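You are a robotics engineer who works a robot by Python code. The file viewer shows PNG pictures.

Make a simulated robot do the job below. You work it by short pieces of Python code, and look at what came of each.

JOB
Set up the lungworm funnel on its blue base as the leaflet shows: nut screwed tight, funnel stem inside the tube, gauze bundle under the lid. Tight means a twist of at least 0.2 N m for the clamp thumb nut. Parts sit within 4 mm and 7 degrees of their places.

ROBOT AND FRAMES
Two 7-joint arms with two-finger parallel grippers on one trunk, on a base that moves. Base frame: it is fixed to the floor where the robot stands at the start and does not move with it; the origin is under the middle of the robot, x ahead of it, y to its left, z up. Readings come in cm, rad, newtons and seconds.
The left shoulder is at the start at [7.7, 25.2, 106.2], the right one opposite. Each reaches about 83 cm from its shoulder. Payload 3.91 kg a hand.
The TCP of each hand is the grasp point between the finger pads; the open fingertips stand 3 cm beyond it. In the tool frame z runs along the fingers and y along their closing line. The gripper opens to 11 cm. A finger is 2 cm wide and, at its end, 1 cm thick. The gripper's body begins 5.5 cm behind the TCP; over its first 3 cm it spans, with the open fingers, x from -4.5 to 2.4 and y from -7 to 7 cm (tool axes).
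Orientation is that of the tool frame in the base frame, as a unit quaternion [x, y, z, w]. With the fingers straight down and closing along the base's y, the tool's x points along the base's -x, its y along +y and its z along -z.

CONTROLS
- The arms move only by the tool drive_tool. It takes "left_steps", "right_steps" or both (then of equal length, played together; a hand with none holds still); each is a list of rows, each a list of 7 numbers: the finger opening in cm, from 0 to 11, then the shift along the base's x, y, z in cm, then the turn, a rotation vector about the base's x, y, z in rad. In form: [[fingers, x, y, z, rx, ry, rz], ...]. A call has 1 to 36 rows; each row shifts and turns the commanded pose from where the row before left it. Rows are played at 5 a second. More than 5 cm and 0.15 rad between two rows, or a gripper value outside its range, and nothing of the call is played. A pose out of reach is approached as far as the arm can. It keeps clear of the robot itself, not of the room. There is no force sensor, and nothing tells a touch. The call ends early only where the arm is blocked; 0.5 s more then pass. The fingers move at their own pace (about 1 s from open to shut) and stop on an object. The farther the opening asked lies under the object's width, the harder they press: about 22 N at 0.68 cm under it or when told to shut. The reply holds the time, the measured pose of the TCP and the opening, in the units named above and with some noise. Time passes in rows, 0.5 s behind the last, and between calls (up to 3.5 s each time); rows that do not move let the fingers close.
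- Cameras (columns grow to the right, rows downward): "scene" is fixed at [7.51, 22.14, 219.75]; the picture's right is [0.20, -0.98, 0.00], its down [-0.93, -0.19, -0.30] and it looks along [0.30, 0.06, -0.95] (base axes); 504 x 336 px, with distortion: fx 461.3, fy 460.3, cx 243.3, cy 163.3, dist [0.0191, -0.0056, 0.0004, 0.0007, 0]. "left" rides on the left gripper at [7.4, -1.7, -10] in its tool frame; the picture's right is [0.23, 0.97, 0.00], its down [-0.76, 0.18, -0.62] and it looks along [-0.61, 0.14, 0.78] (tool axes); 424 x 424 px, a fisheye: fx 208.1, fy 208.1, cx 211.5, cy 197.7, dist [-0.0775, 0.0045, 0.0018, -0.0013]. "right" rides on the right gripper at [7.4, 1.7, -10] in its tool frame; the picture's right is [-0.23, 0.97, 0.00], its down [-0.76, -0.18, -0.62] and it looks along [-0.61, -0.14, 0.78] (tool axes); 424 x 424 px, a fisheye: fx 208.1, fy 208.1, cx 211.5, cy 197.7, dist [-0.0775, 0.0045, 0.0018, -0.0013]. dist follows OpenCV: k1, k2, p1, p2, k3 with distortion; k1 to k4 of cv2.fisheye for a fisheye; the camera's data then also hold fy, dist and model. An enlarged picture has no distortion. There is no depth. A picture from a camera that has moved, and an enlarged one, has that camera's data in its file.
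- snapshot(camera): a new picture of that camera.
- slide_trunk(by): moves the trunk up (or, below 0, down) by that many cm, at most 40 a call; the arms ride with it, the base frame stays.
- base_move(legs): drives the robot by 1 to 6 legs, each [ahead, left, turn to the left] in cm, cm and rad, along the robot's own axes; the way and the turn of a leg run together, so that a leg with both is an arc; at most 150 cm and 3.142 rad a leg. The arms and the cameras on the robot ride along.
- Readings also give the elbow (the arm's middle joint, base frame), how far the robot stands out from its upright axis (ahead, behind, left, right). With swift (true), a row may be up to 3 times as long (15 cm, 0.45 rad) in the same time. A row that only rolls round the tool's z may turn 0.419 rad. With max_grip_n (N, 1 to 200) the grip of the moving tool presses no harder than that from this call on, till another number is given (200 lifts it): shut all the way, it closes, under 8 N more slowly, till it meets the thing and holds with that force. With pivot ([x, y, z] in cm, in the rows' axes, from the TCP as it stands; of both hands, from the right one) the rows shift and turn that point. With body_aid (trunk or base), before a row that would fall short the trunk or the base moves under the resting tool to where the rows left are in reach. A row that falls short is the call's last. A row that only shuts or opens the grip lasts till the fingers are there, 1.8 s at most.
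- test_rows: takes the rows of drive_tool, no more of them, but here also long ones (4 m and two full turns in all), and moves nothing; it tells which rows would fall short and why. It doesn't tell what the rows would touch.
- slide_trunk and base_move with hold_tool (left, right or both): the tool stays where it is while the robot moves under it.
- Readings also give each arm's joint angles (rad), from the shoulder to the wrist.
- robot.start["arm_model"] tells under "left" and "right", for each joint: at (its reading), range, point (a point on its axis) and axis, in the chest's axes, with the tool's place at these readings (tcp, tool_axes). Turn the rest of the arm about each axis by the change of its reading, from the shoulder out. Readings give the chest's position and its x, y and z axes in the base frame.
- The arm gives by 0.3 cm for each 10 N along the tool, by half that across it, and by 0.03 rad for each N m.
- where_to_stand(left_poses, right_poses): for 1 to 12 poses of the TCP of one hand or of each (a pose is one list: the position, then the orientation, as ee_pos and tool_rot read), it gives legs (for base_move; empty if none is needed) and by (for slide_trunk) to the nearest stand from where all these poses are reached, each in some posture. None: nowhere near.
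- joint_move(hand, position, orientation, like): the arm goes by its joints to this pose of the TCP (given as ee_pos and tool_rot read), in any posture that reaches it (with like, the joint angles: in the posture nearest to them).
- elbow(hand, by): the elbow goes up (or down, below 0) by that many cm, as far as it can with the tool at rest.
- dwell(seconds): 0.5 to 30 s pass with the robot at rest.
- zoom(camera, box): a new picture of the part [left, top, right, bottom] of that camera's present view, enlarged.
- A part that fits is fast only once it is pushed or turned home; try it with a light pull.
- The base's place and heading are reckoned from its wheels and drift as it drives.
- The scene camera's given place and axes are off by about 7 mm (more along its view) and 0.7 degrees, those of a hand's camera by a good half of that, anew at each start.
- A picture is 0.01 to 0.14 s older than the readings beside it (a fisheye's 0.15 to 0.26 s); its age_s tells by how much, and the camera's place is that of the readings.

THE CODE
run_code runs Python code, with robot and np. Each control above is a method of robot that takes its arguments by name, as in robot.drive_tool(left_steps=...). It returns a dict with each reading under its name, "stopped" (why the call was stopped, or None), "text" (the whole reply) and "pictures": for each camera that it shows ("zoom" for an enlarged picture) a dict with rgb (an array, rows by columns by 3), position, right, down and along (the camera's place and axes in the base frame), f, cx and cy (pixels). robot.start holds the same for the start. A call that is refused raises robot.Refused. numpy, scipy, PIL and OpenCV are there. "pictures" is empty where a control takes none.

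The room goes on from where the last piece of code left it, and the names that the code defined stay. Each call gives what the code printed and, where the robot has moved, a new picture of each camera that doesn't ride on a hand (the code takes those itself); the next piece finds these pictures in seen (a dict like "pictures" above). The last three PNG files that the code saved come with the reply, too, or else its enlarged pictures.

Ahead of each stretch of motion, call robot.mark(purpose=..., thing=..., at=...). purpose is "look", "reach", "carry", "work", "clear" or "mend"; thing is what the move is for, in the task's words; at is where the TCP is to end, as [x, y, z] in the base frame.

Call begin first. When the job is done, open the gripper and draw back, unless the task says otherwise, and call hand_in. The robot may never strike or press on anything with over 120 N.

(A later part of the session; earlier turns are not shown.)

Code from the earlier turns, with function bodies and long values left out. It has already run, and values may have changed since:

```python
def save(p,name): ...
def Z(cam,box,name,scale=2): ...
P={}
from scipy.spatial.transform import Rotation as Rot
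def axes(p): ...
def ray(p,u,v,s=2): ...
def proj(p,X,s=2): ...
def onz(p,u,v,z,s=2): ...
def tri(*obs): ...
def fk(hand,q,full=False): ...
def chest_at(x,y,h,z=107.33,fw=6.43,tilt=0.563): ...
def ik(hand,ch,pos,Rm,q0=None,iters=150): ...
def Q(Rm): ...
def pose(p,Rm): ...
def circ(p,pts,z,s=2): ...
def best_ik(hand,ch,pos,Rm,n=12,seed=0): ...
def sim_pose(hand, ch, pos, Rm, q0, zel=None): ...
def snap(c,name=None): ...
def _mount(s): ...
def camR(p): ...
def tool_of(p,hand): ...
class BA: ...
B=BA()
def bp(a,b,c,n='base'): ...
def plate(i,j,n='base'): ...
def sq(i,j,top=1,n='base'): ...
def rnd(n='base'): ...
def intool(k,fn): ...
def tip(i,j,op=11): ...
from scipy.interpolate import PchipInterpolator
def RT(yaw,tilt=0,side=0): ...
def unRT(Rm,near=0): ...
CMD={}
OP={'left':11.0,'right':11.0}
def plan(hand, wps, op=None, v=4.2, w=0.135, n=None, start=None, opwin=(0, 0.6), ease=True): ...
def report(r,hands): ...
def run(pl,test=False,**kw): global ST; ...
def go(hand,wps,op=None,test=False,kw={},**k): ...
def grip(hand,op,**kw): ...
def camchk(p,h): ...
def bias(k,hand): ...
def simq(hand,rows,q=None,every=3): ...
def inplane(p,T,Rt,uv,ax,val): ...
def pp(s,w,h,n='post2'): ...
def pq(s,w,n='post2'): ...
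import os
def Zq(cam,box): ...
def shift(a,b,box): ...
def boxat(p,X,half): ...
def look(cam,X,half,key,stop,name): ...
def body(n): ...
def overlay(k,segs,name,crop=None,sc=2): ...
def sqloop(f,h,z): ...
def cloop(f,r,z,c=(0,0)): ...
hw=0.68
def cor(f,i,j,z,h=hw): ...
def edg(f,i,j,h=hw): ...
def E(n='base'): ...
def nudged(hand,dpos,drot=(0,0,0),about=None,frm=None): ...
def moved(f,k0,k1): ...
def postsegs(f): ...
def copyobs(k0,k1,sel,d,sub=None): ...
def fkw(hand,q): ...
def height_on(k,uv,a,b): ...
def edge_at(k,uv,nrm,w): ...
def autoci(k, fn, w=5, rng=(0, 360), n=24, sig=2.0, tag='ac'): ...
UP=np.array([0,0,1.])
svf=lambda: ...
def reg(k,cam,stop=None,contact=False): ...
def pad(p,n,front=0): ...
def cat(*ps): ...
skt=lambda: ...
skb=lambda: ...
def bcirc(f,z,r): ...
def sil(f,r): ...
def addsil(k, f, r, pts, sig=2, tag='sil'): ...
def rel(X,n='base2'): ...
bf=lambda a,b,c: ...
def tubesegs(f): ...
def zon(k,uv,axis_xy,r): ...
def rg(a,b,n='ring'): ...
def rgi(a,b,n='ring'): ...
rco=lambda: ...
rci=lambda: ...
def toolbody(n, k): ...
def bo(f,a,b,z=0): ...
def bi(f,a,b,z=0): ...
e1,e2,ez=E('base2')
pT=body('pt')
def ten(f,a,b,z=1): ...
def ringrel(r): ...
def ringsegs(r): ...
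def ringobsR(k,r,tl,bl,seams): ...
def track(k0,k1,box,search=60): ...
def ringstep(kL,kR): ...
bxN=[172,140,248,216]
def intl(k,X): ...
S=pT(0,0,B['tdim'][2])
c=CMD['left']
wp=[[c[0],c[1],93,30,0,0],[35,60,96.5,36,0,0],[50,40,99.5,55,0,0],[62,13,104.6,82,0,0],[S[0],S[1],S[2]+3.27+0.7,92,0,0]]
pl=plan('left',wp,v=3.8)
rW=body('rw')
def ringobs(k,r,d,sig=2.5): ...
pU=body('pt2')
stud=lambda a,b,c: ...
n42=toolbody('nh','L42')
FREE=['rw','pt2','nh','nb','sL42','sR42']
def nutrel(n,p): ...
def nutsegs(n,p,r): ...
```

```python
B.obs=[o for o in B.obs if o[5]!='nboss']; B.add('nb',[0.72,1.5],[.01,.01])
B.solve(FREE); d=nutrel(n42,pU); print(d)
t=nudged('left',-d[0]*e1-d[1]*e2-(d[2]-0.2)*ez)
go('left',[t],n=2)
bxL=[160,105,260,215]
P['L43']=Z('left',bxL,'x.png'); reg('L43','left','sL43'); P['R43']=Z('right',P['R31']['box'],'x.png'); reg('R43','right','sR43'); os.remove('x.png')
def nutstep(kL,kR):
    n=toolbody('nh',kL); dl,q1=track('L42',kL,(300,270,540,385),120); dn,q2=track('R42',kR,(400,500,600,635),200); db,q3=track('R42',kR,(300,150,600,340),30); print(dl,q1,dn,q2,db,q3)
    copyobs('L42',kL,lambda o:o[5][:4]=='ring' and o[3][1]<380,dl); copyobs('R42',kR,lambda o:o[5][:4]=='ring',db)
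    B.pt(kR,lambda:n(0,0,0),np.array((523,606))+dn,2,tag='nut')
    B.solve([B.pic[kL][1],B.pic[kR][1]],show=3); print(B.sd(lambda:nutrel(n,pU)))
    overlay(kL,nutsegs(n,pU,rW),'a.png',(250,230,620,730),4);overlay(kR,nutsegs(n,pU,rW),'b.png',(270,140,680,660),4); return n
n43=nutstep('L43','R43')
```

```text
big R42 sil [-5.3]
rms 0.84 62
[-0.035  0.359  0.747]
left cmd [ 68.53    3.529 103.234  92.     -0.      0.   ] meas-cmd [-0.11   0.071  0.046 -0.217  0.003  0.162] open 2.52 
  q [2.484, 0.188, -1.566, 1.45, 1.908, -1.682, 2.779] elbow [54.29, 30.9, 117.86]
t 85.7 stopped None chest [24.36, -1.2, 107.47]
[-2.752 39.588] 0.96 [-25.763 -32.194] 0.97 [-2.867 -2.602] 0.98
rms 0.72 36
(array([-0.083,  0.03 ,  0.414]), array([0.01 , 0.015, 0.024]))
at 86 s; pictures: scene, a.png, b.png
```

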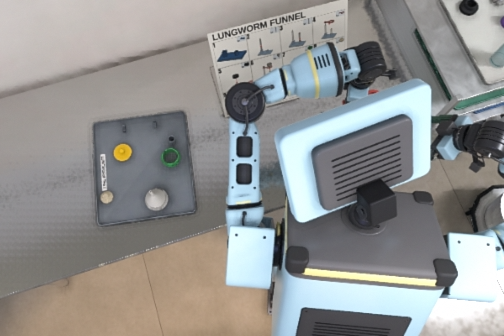

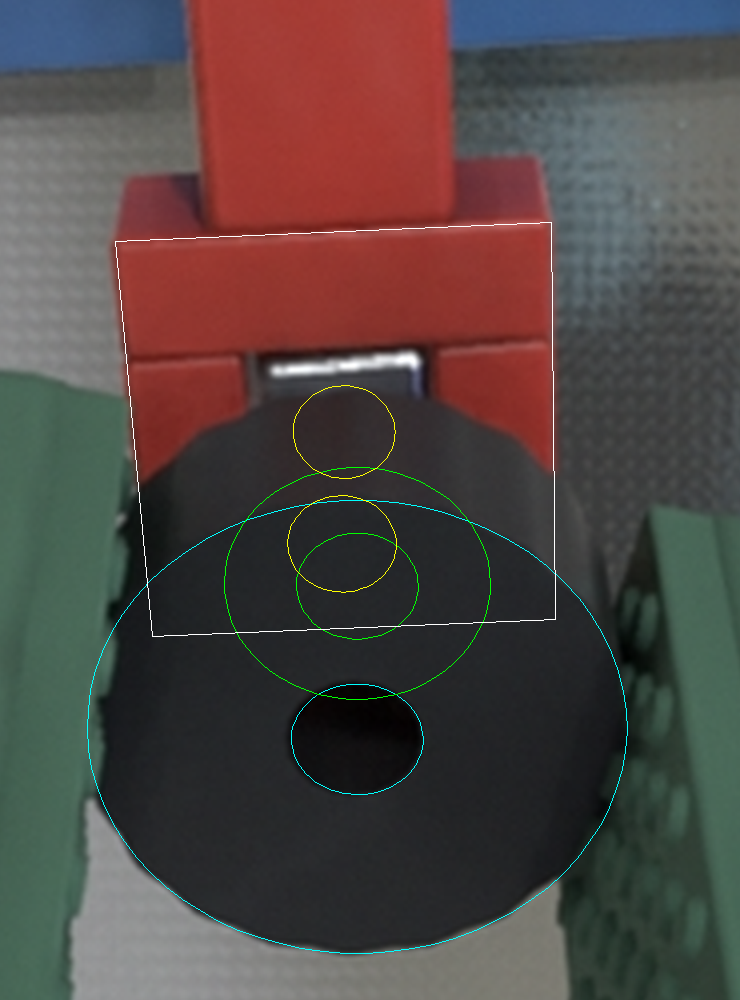

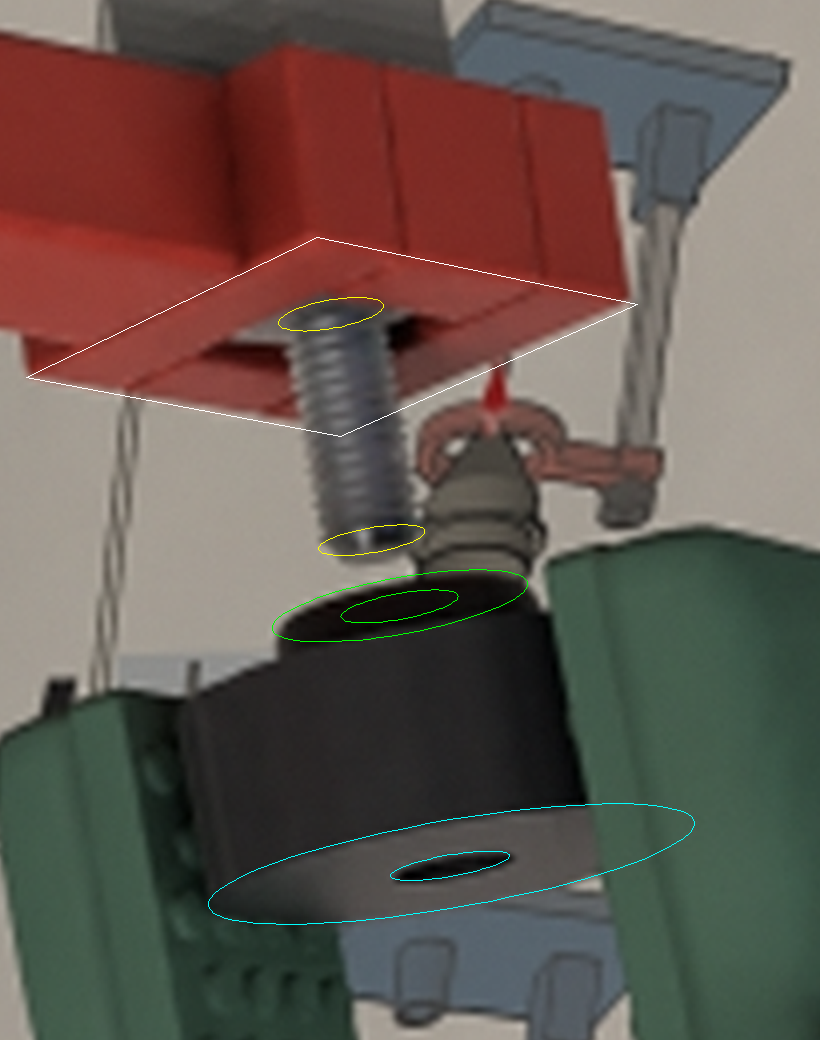

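```python
d=nutrel(n43,pU)
t=nudged('left',-d[0]*e1-d[1]*e2-(d[2]+0.05)*ez)
go('left',[t],n=2)
P['L44']=Zq('left',bxL); reg('L44','left','sL44'); P['R44']=Zq('right',P['R31']['box']); reg('R44','right','sR44')
n44=nutstep('L44','R44')
```

```text
left cmd [ 68.618   3.526 102.77   92.     -0.      0.   ] meas-cmd [-0.068  0.124  0.12  -0.217  0.085  0.242] open 2.52 
  q [2.477, 0.19, -1.569, 1.452, 1.902, -1.677, 2.779] elbow [54.33, 30.46, 117.81]
t 86.3 stopped None chest [24.35, -1.18, 107.47]
[-0.842 64.139] 0.57 [-44.335 -73.493] 0.93 [-2.2   -2.577] 0.97
rms 0.88 36
(array([-0.059, -0.062, -0.047]), array([0.01 , 0.015, 0.024]))
at 86 s; pictures: scene, a.png, b.png
```

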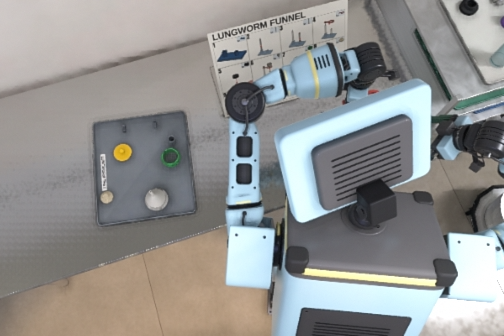

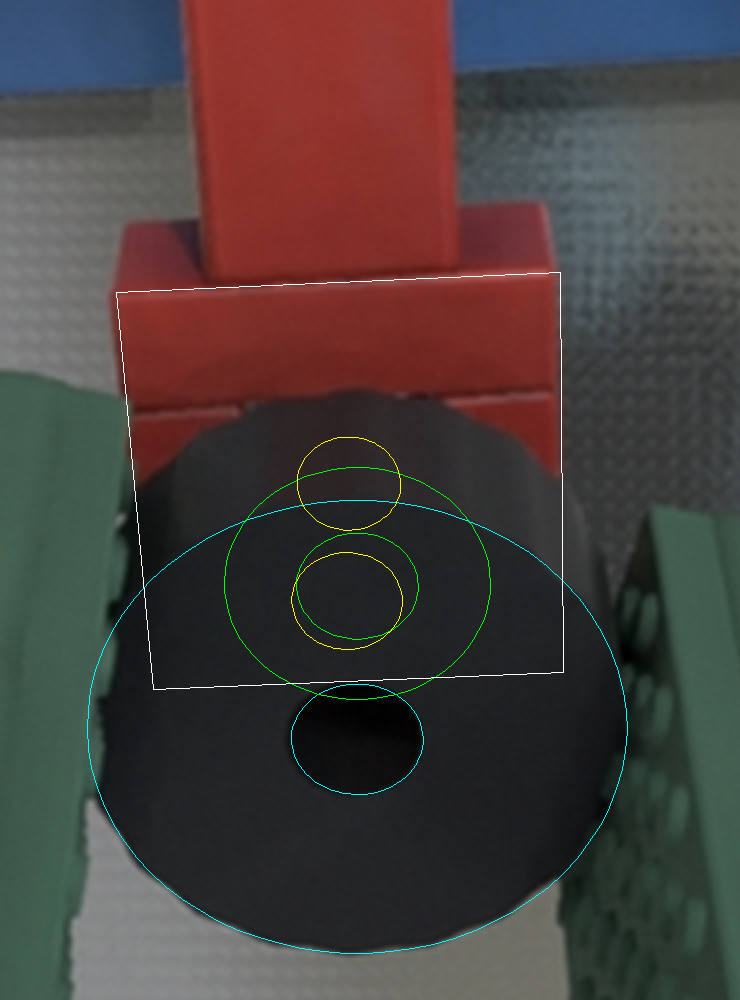

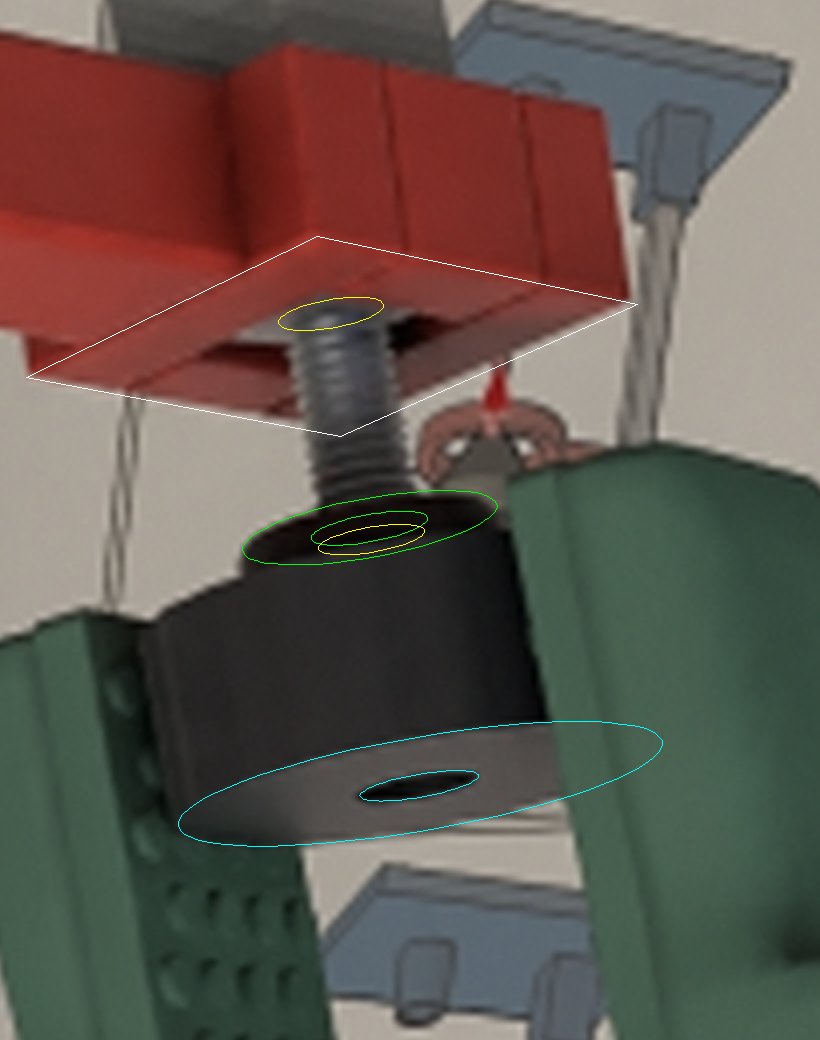

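```python
robot.mark(purpose='work',thing='clamp thumb nut',at=[68.65,3.55,101.8])
t=nudged('left',0.05*e1+0.03*e2-0.3*ez)
go('left',[t],n=2)
P['L45']=Z('left',bxL,'a.png'); reg('L45','left','sL45',True); P['R45']=Z('right',P['R31']['box'],'b.png'); reg('R45','right','sR45')
print(track('R44','R45',(350,420,560,570),80),track('R44','R45',(300,150,600,300),30),track('R44','R45',(480,0,848,130),20))
```

```text
left cmd [ 68.657   3.57  102.47   92.     -0.      0.   ] meas-cmd [-0.237  0.     0.15  -0.217  0.085  0.242] open 2.52 
  q [2.471, 0.188, -1.571, 1.456, 1.897, -1.676, 2.782] elbow [54.39, 30.68, 117.43]
t 87.0 stopped None chest [24.34, -1.16, 107.47]
(array([-14.582, -24.913], dtype=float32), 0.98) (array([-5.263, -0.087], dtype=float32), 0.96) (array([-1.543,  0.   ]), 0.98)
at 87 s; pictures: scene, a.png, b.png
```

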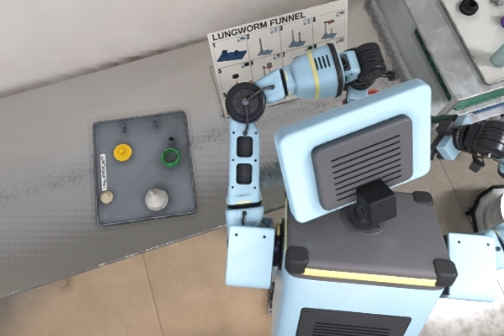

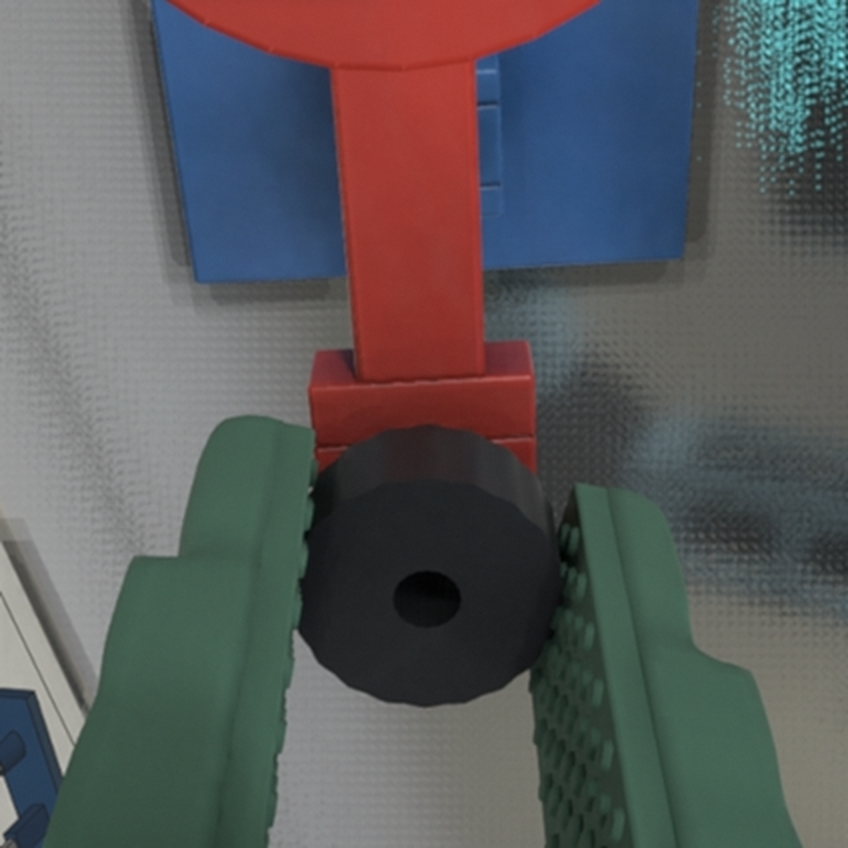

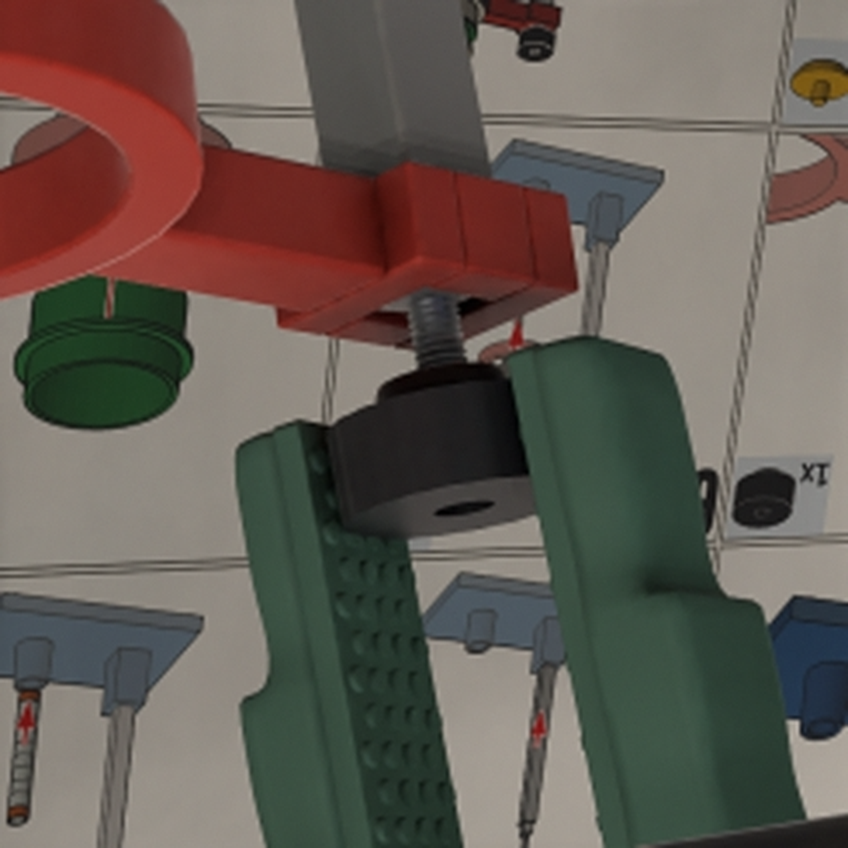

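```python
t=nudged('left',-0.45*ez+0.03*e2)
go('left',[t],n=3)
P['L46']=Z('left',bxL,'a.png'); reg('L46','left','sL46',True); P['R46']=Z('right',P['R31']['box'],'b.png'); reg('R46','right','sR46')
print(track('R45','R46',(335,400,545,545),100),track('R45','R46',(300,150,600,290),30),track('R45','R46',(480,0,848,130),20))
```

```text
left cmd [ 68.648   3.598 102.02   92.     -0.      0.   ] meas-cmd [-0.128  0.072  0.12  -0.217  0.005  0.324] open 2.52 
  q [2.466, 0.19, -1.574, 1.457, 1.895, -1.672, 2.782] elbow [54.16, 30.69, 117.38]
t 87.9 stopped None chest [24.34, -1.17, 107.47]
(array([ -6.832, -39.843], dtype=float32), 0.98) (array([-2.565,  1.178], dtype=float32), 0.95) (array([0, 0]), 1.0)
at 88 s; pictures: scene, a.png, b.png
```

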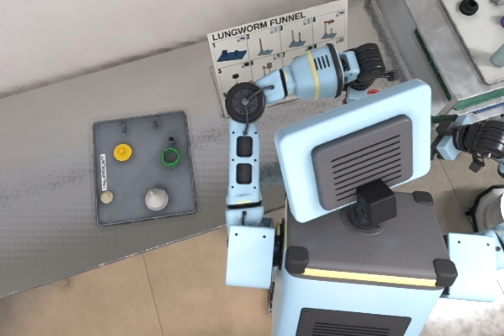

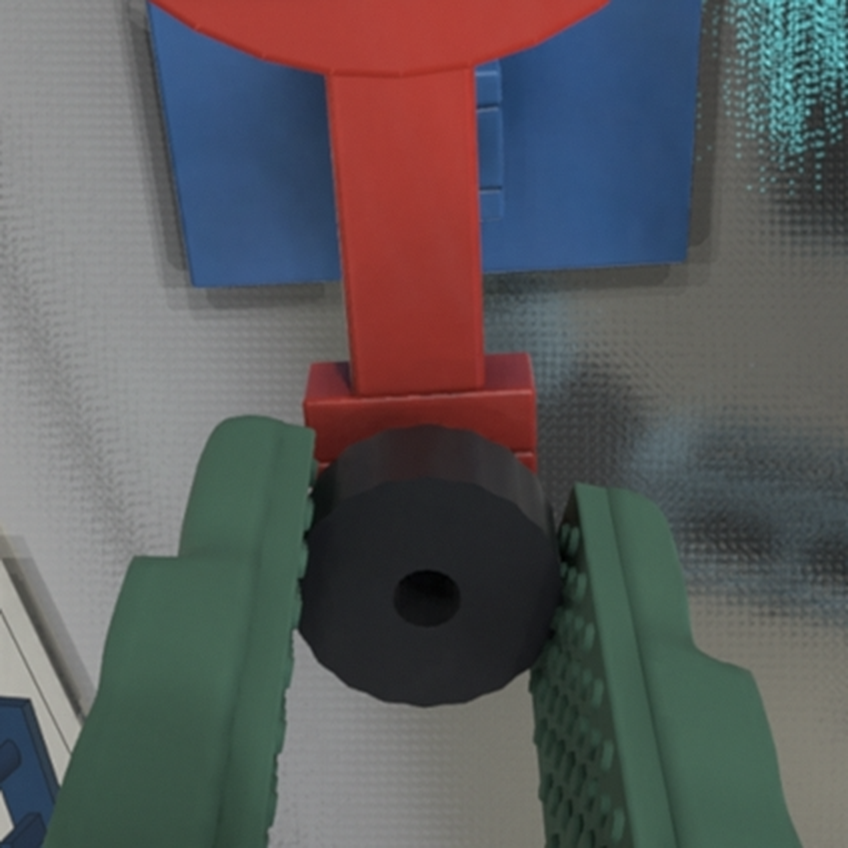

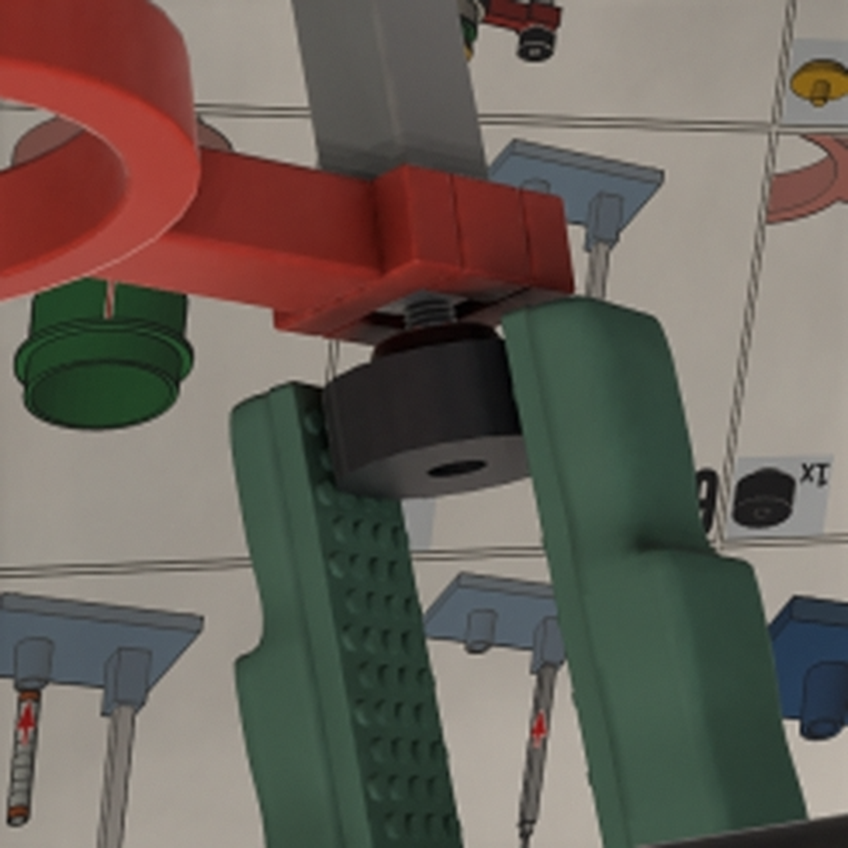

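```python
t=nudged('left',-0.35*ez+0.04*e2-0.03*e1)
go('left',[t],n=2)
P['L47']=Z('left',bxL,'a.png'); reg('L47','left','sL47',True); P['R47']=Z('right',P['R31']['box'],'b.png'); reg('R47','right','sR47')
print(track('R46','R47',(330,360,540,505),100),track('R46','R47',(300,150,600,270),30),track('R46','R47',(480,0,848,130),20))
```

```text
left cmd [ 68.607   3.627 101.67   92.     -0.      0.   ] meas-cmd [-0.137  0.023  0.46  -0.217  0.082  0.08 ] open 2.52 
  q [2.464, 0.19, -1.574, 1.461, 1.892, -1.67, 2.784] elbow [54.16, 30.69, 117.38]
t 88.5 stopped None chest [24.3, -1.17, 107.48]
(array([-0.035, -1.849], dtype=float32), 1.0) (array([-0.199, -1.213], dtype=float32), 0.99) (array([0, 0]), 0.99)
at 89 s; pictures: scene, a.png, b.png
```

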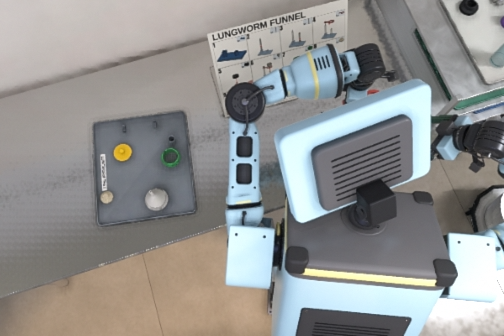

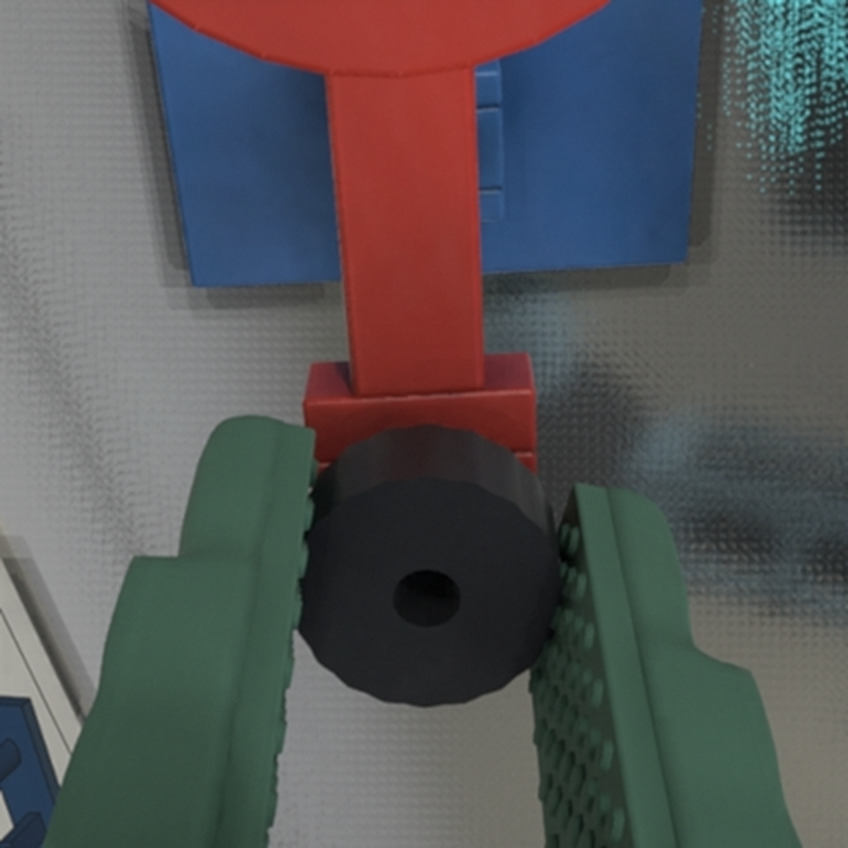

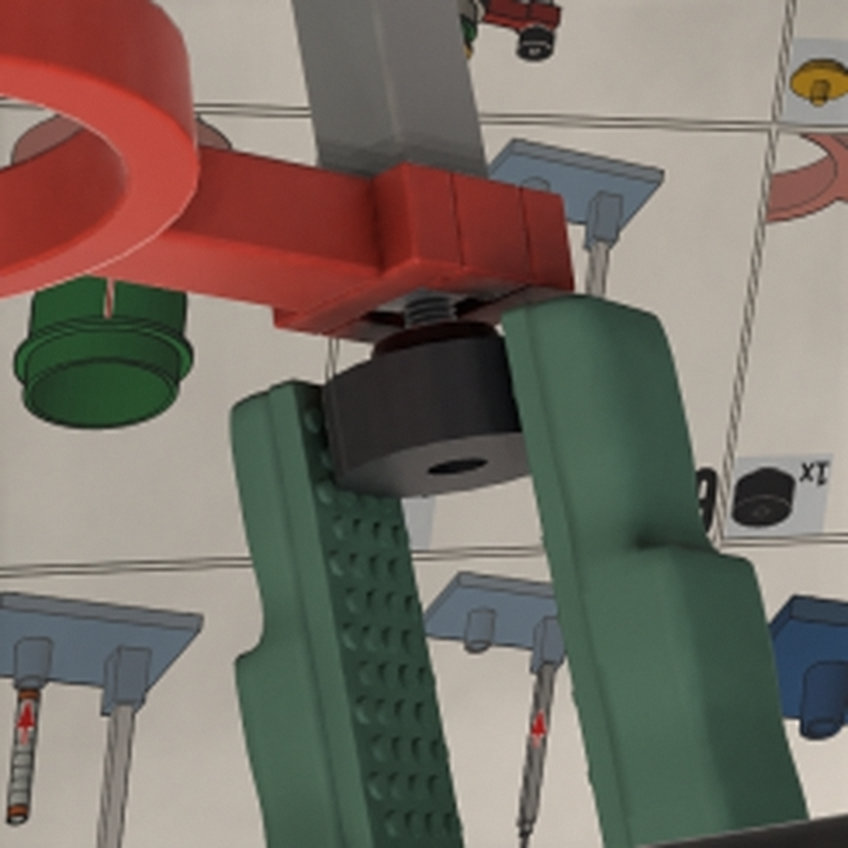

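```python
def roll(hand,deg,step=0.30,op=None,start=None):
    c=(CMD[hand] if start is None else start).copy(); a=np.radians(deg); n=max(1,int(np.ceil(abs(a)/step+0.8))); sp=np.ones(n)
    if n>=3: sp[0]=0.6; sp[-1]=0.6
    o=OP[hand] if op is None else op; c[3]+=deg
    return ([[float(o),0,0,0,0,0,float(a*s/sp.sum())] for s in sp],c,o)
t=nudged('left',-0.10*e1+0.10*e2+0.08*ez); t[3]-=7; p1=plan('left',[t],n=1); p2=roll('left',-173,0.26,start=t)
pl=cat(p1,p2); r=run({'left':pl},test=True)
run({'left':pl})
P['L48']=Z('left',bxL,'a.png'); reg('L48','left','sL48',True); P['R48']=Z('right',P['R31']['box'],'b.png'); reg('R48','right','sR48')
print(track('R47','R48',(380,420,500,500),100),track('R47','R48',(300,150,600,270),40),track('R47','R48',(480,0,848,130),20))
```

```text
[14] every row is in reach
left cmd [ 68.481   3.693 101.75  -88.     -0.      0.   ] meas-cmd [-0.211 -0.033  0.37  -0.055  0.159 -0.165] open 2.51 
  q [2.354, 0.19, -1.419, 1.471, 1.778, -1.78, -0.319] elbow [55.45, 30.92, 114.02]
t 91.8 stopped None chest [24.37, -1.12, 107.31]
(array([18.079, -8.109], dtype=float32), 0.99) (array([16.682, -3.685], dtype=float32), 0.88) (array([0, 0]), 0.96)
at 92 s; pictures: scene, a.png, b.png
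```

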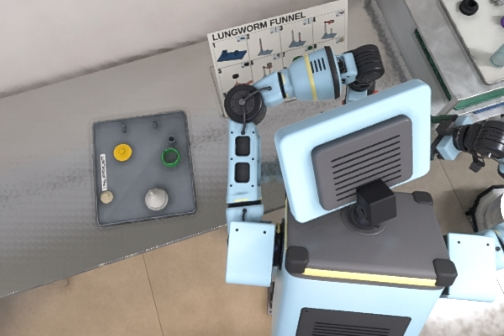

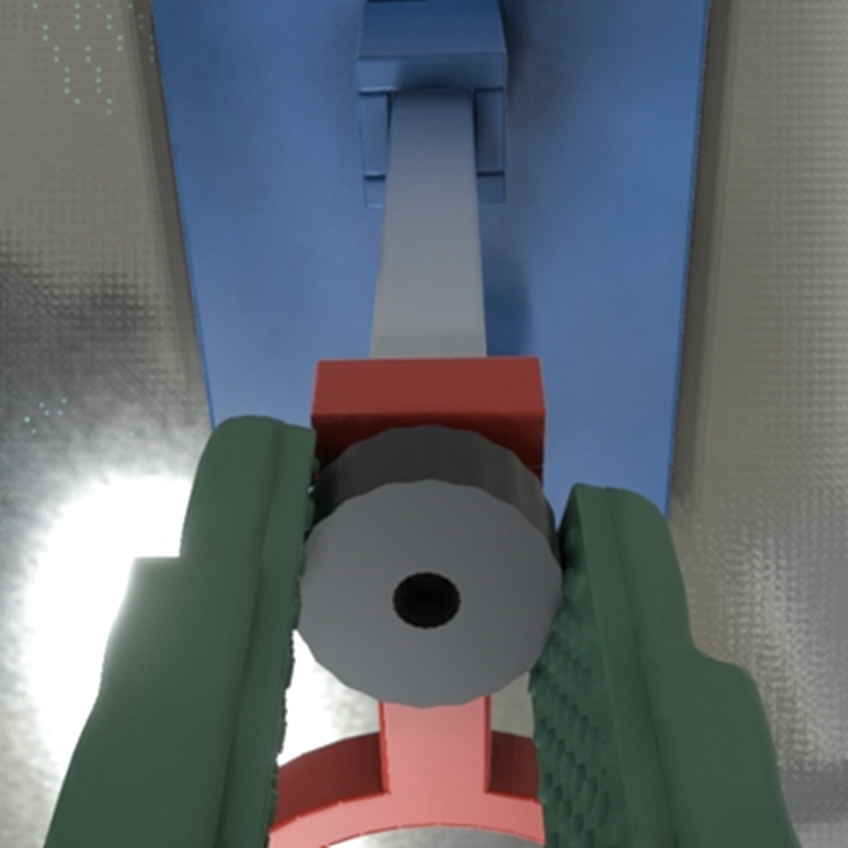

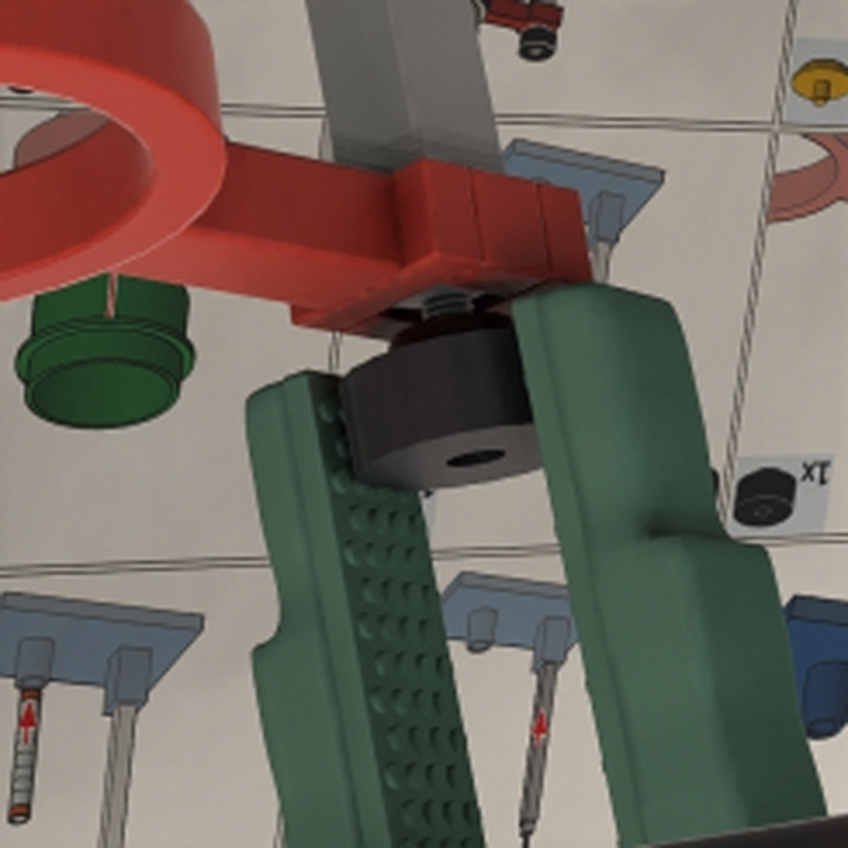

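```python
p1=roll('left',-145,0.36)
t=nudged('left',[0,0,0.22],frm=p1[1]); p2=plan('left',[t],n=1,start=p1[1])
p3=([[3.8,0,0,0,0,0,0]],t,3.8); p4=roll('left',325,0.41,3.8,start=t)
pl=cat(p1,p2,p3,p4); r=run({'left':pl},test=True); assert 'every row' in r['text']
run({'left':pl})
P['L49']=Z('left',bxL,'a.png'); reg('L49','left','sL49'); P['R49']=Z('right',P['R31']['box'],'b.png'); reg('R49','right','sR49')
print(track('R48','R49',(400,410,520,490),100),track('R48','R49',(320,145,600,265),60),track('R48','R49',(480,0,848,130),20))
```

```text
[25] every row is in reach
left cmd [ 68.481   3.693 101.97   92.     -0.      0.   ] meas-cmd [-0.171 -0.073  0.11  -0.055 -0.08   0.082] open 3.75 
  q [2.744, 0.143, -1.951, 1.473, 2.211, -1.398, 2.655] elbow [51.27, 29.05, 124.43]
t 97.4 stopped None chest [24.38, -1.16, 107.45]
(array([-8.713,  1.312], dtype=float32), 0.96) (array([-5.816,  2.449], dtype=float32), 0.93) (array([0.   , 1.105]), 0.96)
at 97 s; pictures: scene, a.png, b.png
```

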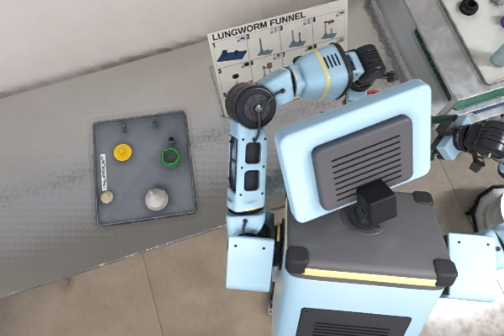

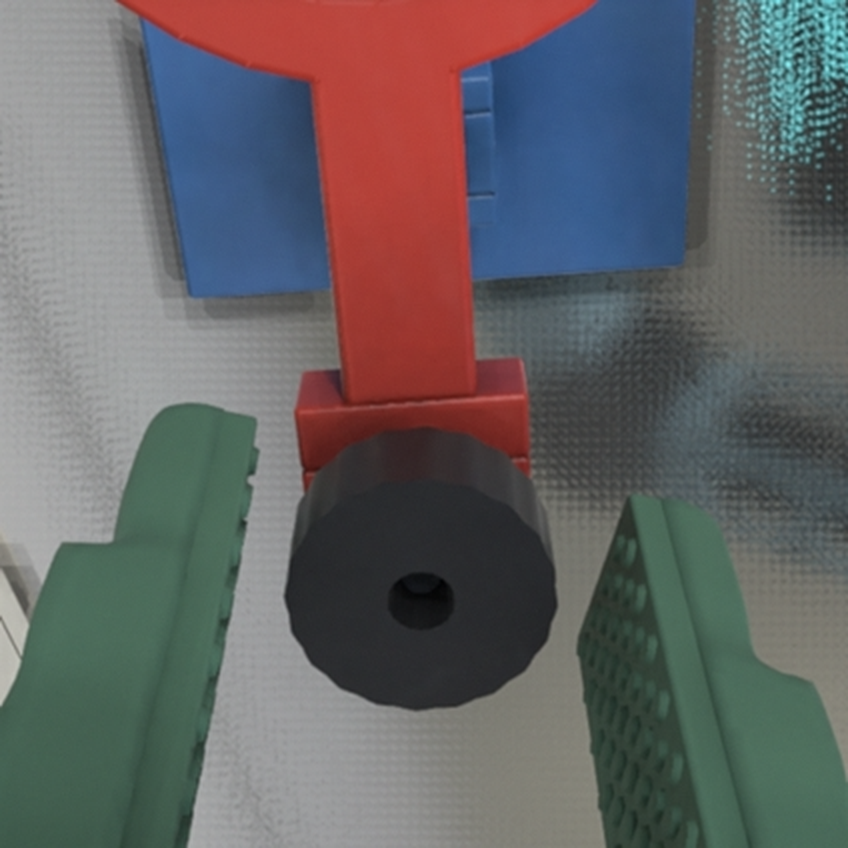

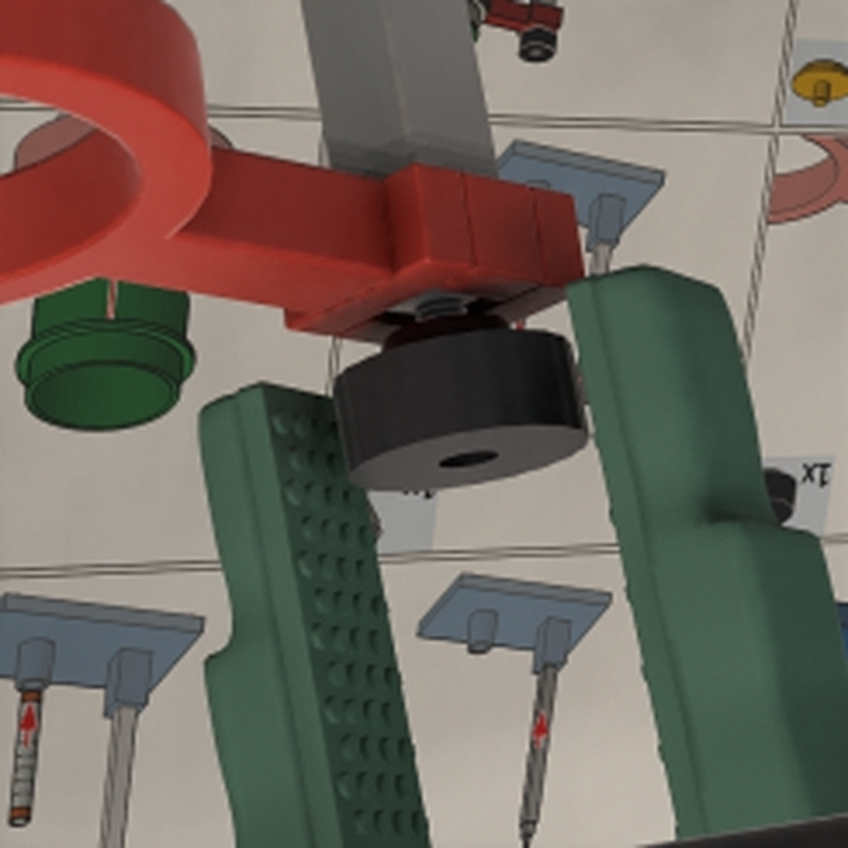

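```python
def stroke(deg=325,back=325,press=0.2,ease=0.11):
    c=CMD['left'].copy(); p0=([[0,0,0,0,0,0,0]],c,0)
    t=nudged('left',[0,0,-press],frm=c); p1=([[0,0,0,-press,0,0,0]],t,0); p2=roll('left',-deg,0.40,0,start=t)
    t2=nudged('left',[0,0,ease],frm=p2[1]); p3=([[0,0,0,ease,0,0,0],[3.8,0,0,0,0,0,0]],t2,3.8)
    ps=[p0,p1,p2,p3]+([roll('left',back,0.415,3.8,start=t2)] if back else [])
    return cat(*ps)
pl=stroke(); print(len(pl[0])); run({'left':pl})
P['L50']=Z('left',bxL,'a.png'); reg('L50','left','sL50'); P['R50']=Z('right',P['R31']['box'],'b.png'); reg('R50','right','sR50')
print(track('R49','R50',(340,370,570,490),100),track('R49','R50',(320,145,600,265),60),track('R49','R50',(480,0,848,130),20))
```

```text
34
left cmd [ 68.481   3.693 101.88   92.     -0.      0.   ] meas-cmd [-0.161 -0.133  0.06  -0.055 -0.244 -0.077] open 3.77 
  q [2.745, 0.147, -1.948, 1.477, 2.21, -1.396, 2.658] elbow [51.2, 29.2, 124.17]
t 105.1 stopped None chest [24.34, -1.16, 107.3]
(array([ 6.814, -7.379], dtype=float32), 0.99) (array([6.19 , 1.437], dtype=float32), 0.96) (array([0, 0]), 0.97)
at 105 s; pictures: scene, a.png, b.png
```

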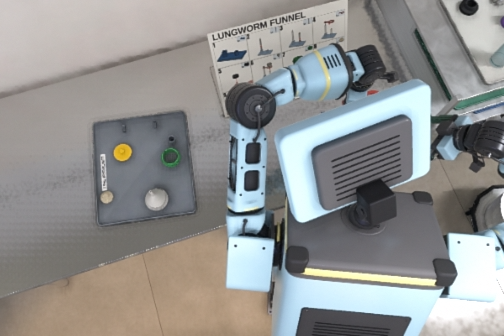

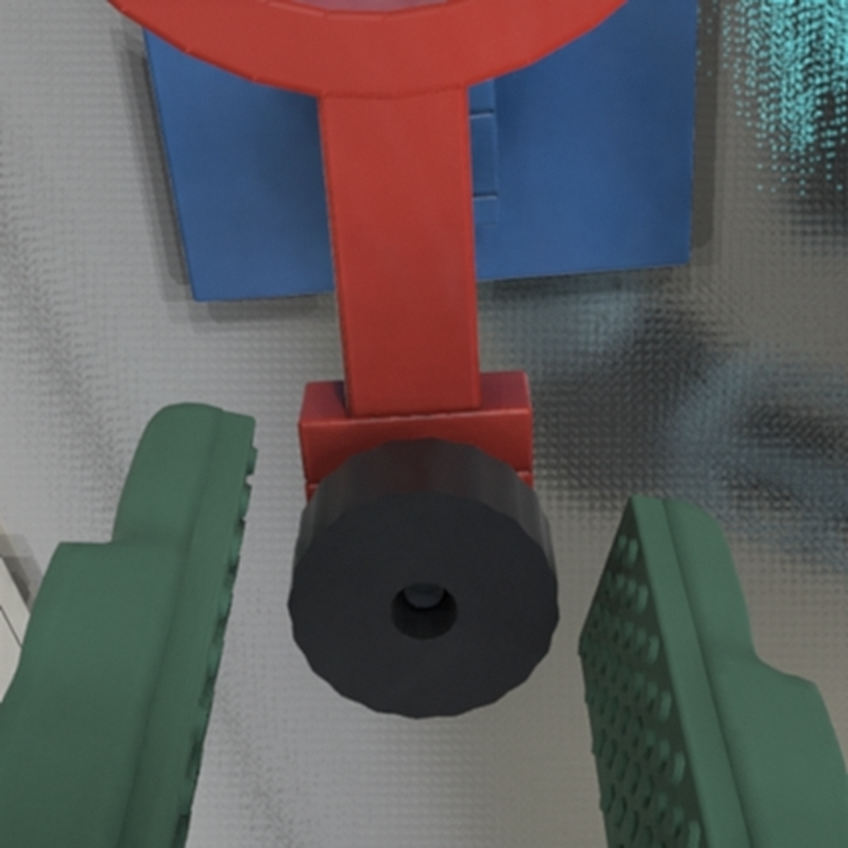

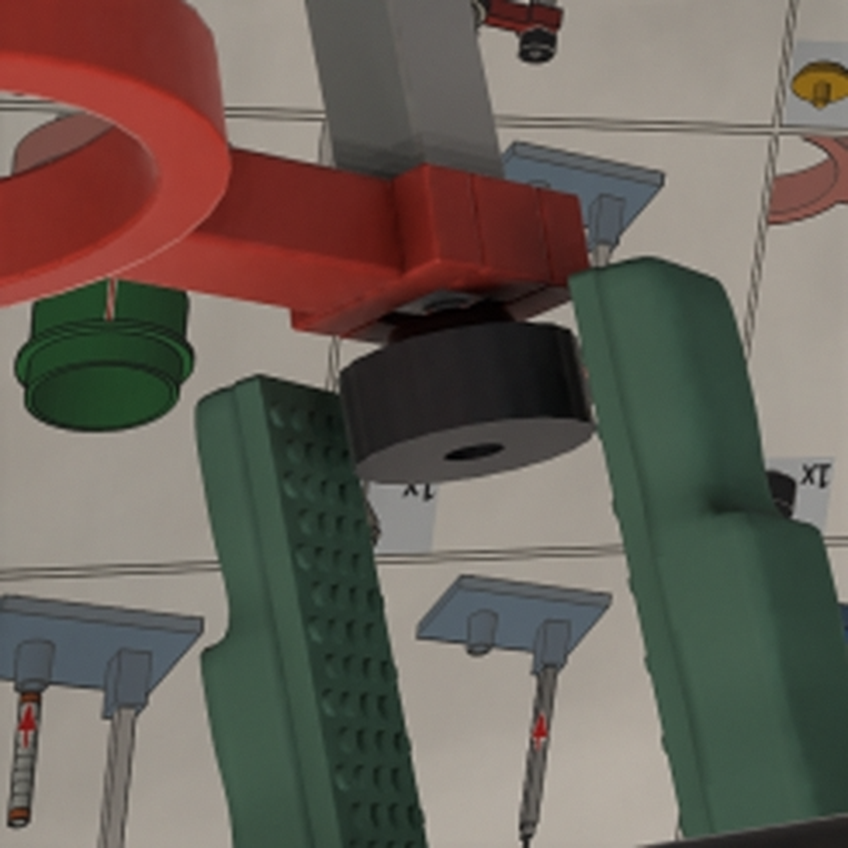

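```python
def RZ(az,tilt,rl): return RT(az,tilt)@Rot.from_euler('z',rl,degrees=True).as_matrix()
def plan2(hand,W,op=None,v=4.2,w=0.14,n=None,opwin=(0,0.6),ease=True,o0=None,cur=None):
    # W: rows of [x,y,z,azimuth,tilt,roll], the first being the present pose
    W=np.array(W,float); cur=CMD[hand] if cur is None else cur
    assert np.linalg.norm(W[0,:3]-cur[:3])<1e-6 and Rot.from_matrix(RZ(*W[0,3:])@RT(*cur[3:]).T).magnitude()<0.03
    ang=lambda a,b:sum(Rot.from_matrix(RZ(*(a+(b-a)*(i+1)/8))@RZ(*(a+(b-a)*i/8)).T).magnitude() for i in range(8))
    seg=[max(np.linalg.norm(W[i+1,:3]-W[i,:3])/v,ang(W[i,3:],W[i+1,3:])/w,1e-3) for i in range(len(W)-1)]
    t=np.r_[0,np.cumsum(seg)]; f=PchipInterpolator(t,W); s=np.linspace(0,t[-1],400); X=f(s); Rs=Rot.from_matrix([RZ(*a[3:]) for a in X])
    c=np.r_[0,np.cumsum(np.maximum(np.maximum(np.linalg.norm(np.diff(X[:,:3],axis=0),axis=1)/v,(Rs[1:]*Rs[:-1].inv()).magnitude()/w),1e-9))]
    if n is None: n=max(1,int(np.ceil(c[-1]+(1.4 if ease and c[-1]>1 else 0))))
    sp=np.ones(n)
    if ease and n>=3: sp[0]=0.55; sp[-1]=0.4
    if ease and n>=6: sp[1]=0.9; sp[-2]=0.75
    X=f(np.interp(np.r_[0,np.cumsum(sp)]/sp.sum()*c[-1],c,s)); rows=[]; Rs=[RT(*cur[3:])]+[RZ(*a[3:]) for a in X[1:]]
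    o0=OP[hand] if o0 is None else o0; o1=o0 if op is None else op
    for i in range(n):
        a=np.clip(((i+1)/n-opwin[0])/(opwin[1]-opwin[0]),0,1)
        rows.append([float(o0+(o1-o0)*a)]+[float(x) for x in np.r_[X[i+1,:3]-X[i,:3],Rot.from_matrix(Rs[i+1]@Rs[i].T).as_rotvec()]])
    return rows,np.r_[W[-1,:3],unRT(Rs[-1],cur[3])],o1
# where the base stands now
P['R50w']=Z('right',[155,65,270,150],'a.png'); reg('R50w','right','sR50')
print('base shift',track('R22w','R50w',(230,230,420,420),40),track('R22w','R50w',(600,400,760,560),40))
yb=np.degrees(B['base2'][3]); Rg=RZ(yb,80,180); Cg=bp(0,-0.05,7.4,'base2'); Tg=Cg-Rg[:,2]*1.0; print(Tg)
pre=Tg-Rg[:,2]*4.2
W=[list(CMD['right'][:3])+[62,35,0],[61,-9.5,97.5,50,55,85],[62.3,-1.5,91.3,30,75,160],list(pre)+[yb+1,80,180]]
pr=plan2('right',W,4.5); run({'right':pr},test=True); simq('right',pr[0],every=3);
```

```text
base shift (array([-0.34 ,  0.267], dtype=float32), 0.99) (array([-0.065,  0.215], dtype=float32), 1.0)
[67.445  3.486 89.   ]
[28] right hand would fall short: row 8, 9, 10, 11, 12, 13, 14, 15, 16, 17, 18, 19, 20, 21, 22, 23 (row 8: joint 4 at its end (1 is at the shoulder); short by 0.8 cm and 0.122 rad; another posture of the arm reaches the last pose; with body_aid the robot looks for a place from which the rows are in reach)
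0 [ 60. -17. 104.] [ 2.179  1.198 -1.11   2.385 -1.35   1.292 -2.793] el [ 46. -54. 108.] wr [ 55. -27. 119.] 0.0
3 [ 60. -15. 102.] [ 2.142  1.197 -1.15   2.447 -1.483  1.175 -2.335] el [ 46. -54. 108.] wr [ 54. -26. 117.] 0.0
6 [ 61. -13. 101.] [ 2.123  1.173 -1.223  2.483 -1.652  1.07  -1.846] el [ 47. -54. 107.] wr [ 54. -25. 114.] 0.64
9 [ 61. -11.  99.] [ 2.205  1.13  -1.416  2.483 -1.844  0.944 -1.332] el [ 48. -53. 108.] wr [ 54. -23. 112.] 2.04
12 [61. -9. 97.] [ 2.215  1.057 -1.547  2.483 -2.123  0.875 -0.749] el [ 50. -51. 108.] wr [ 54. -21. 109.] 3.21
15 [61. -7. 96.] [ 2.069  0.962 -1.535  2.483 -2.46   0.93  -0.174] el [ 53. -49. 105.] wr [ 54. -18. 105.] 4.02
18 [62. -5. 94.] [ 1.859  0.836 -1.494  2.483 -2.822  1.091  0.336] el [ 55. -46. 100.] wr [ 52. -15. 101.] 4.09
21 [62. -3. 92.] [ 0.452 -0.371 -0.174  2.483 -2.822  1.3   -1.137] el [ 27. -14.  75.] wr [ 50. -16.  95.] 4.81
24 [63. -0. 91.] [ 0.223 -0.371 -0.269  2.483 -2.822  0.946 -0.882] el [ 20. -14.  76.] wr [ 47. -14.  91.] 6.32
27 [64.  2. 90.] [ 0.136 -0.371 -0.351  2.325 -2.822  0.556 -0.737] el [ 17. -14.  77.] wr [ 46. -10.  86.] 8.54
at 105 s; pictures: scene, a.png
```

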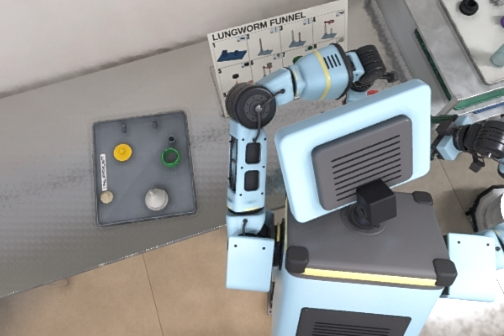

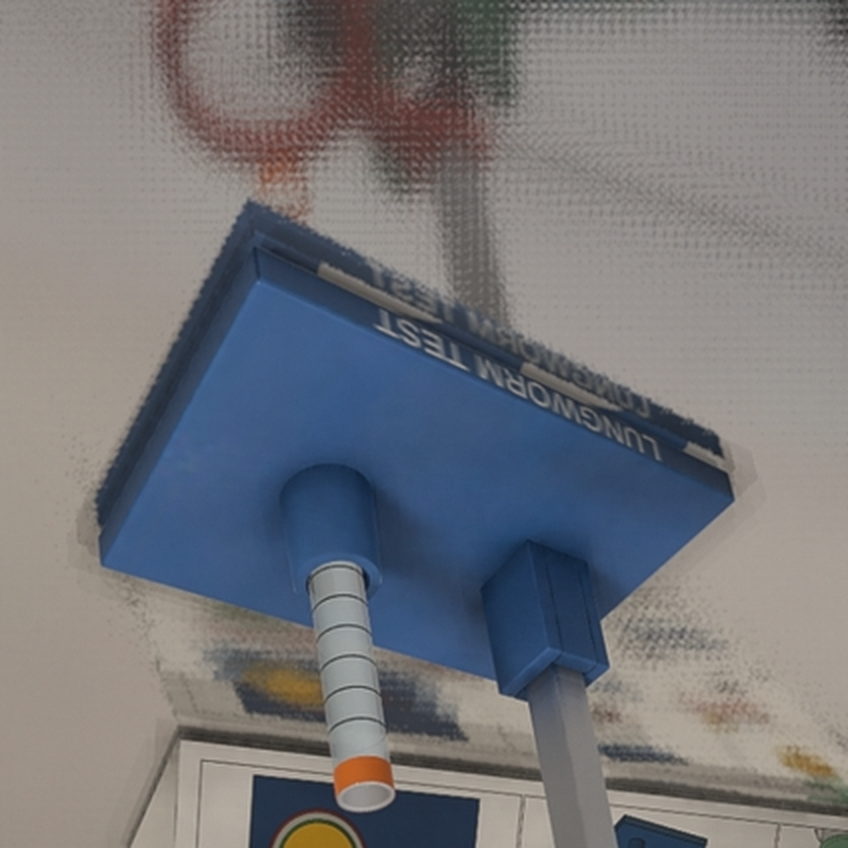

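```python
Cr=bp(0,-8.04,16.25,'base2'); Rg=RZ(92,70,180); Tg=Cr-Rg[:,2]*1.9; pre=Tg-Rg[:,2]*5.5; print(Cr,Tg,pre)
W=[list(CMD['right'][:3])+[62,35,0],[66.5,-14.5,102.5,76,52,85],list(pre)+[92,70,180]]
pr=plan2('right',W,9.4,w=0.148); run({'right':pr},test=True); simq('right',pr[0],every=3)
pr2=plan2('right',W+[list(Tg)+[92,70,180]],9.4,w=0.148); run({'right':pr2},test=True); simq('right',pr2[0],every=30);
```

```text
[70.795 -3.834 97.676] [70.857 -5.619 98.326] [ 71.037 -10.784 100.207]
[22] every row is in reach
0 [ 61. -17. 104.] [ 2.176  1.199 -1.108  2.364 -1.333  1.292 -2.818] el [ 46. -54. 108.] wr [ 56. -27. 119.] 0.0
3 [ 63. -16. 104.] [ 2.126  1.206 -1.133  2.307 -1.332  1.168 -2.514] el [ 46. -55. 107.] wr [ 58. -28. 118.] 0.0
6 [ 65. -15. 103.] [ 2.077  1.2   -1.158  2.241 -1.295  1.051 -2.213] el [ 46. -54. 107.] wr [ 60. -29. 116.] 0.0
9 [ 66. -15. 103.] [ 2.033  1.182 -1.183  2.17  -1.219  0.952 -1.932] el [ 47. -54. 106.] wr [ 63. -29. 114.] 0.0
12 [ 68. -14. 102.] [ 1.995  1.154 -1.208  2.095 -1.109  0.878 -1.671] el [ 48. -54. 105.] wr [ 65. -29. 112.] 0.0
15 [ 69. -13. 101.] [ 1.962  1.115 -1.234  2.011 -0.969  0.834 -1.43 ] el [ 49. -53. 104.] wr [ 68. -29. 110.] 0.0
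18 [ 70. -12. 101.] [ 1.937  1.067 -1.263  1.924 -0.814  0.822 -1.197] el [ 50. -52. 103.] wr [ 70. -29. 108.] 0.0
21 [ 71. -11. 100.] [ 1.924  1.03  -1.287  1.86  -0.699  0.832 -1.027] el [ 51. -51. 103.] wr [ 72. -29. 107.] 0.0
[23] every row is in reach
0 [ 61. -17. 104.] [ 2.176  1.199 -1.108  2.363 -1.334  1.292 -2.817] el [ 46. -54. 108.] wr [ 56. -27. 119.] 0.0
22 [71. -6. 98.] [ 1.932  0.918 -1.352  1.867 -0.782  0.712 -0.967] el [ 53. -48. 102.] wr [ 71. -23. 105.] 0.0
at 105 s; pictures: scene
```

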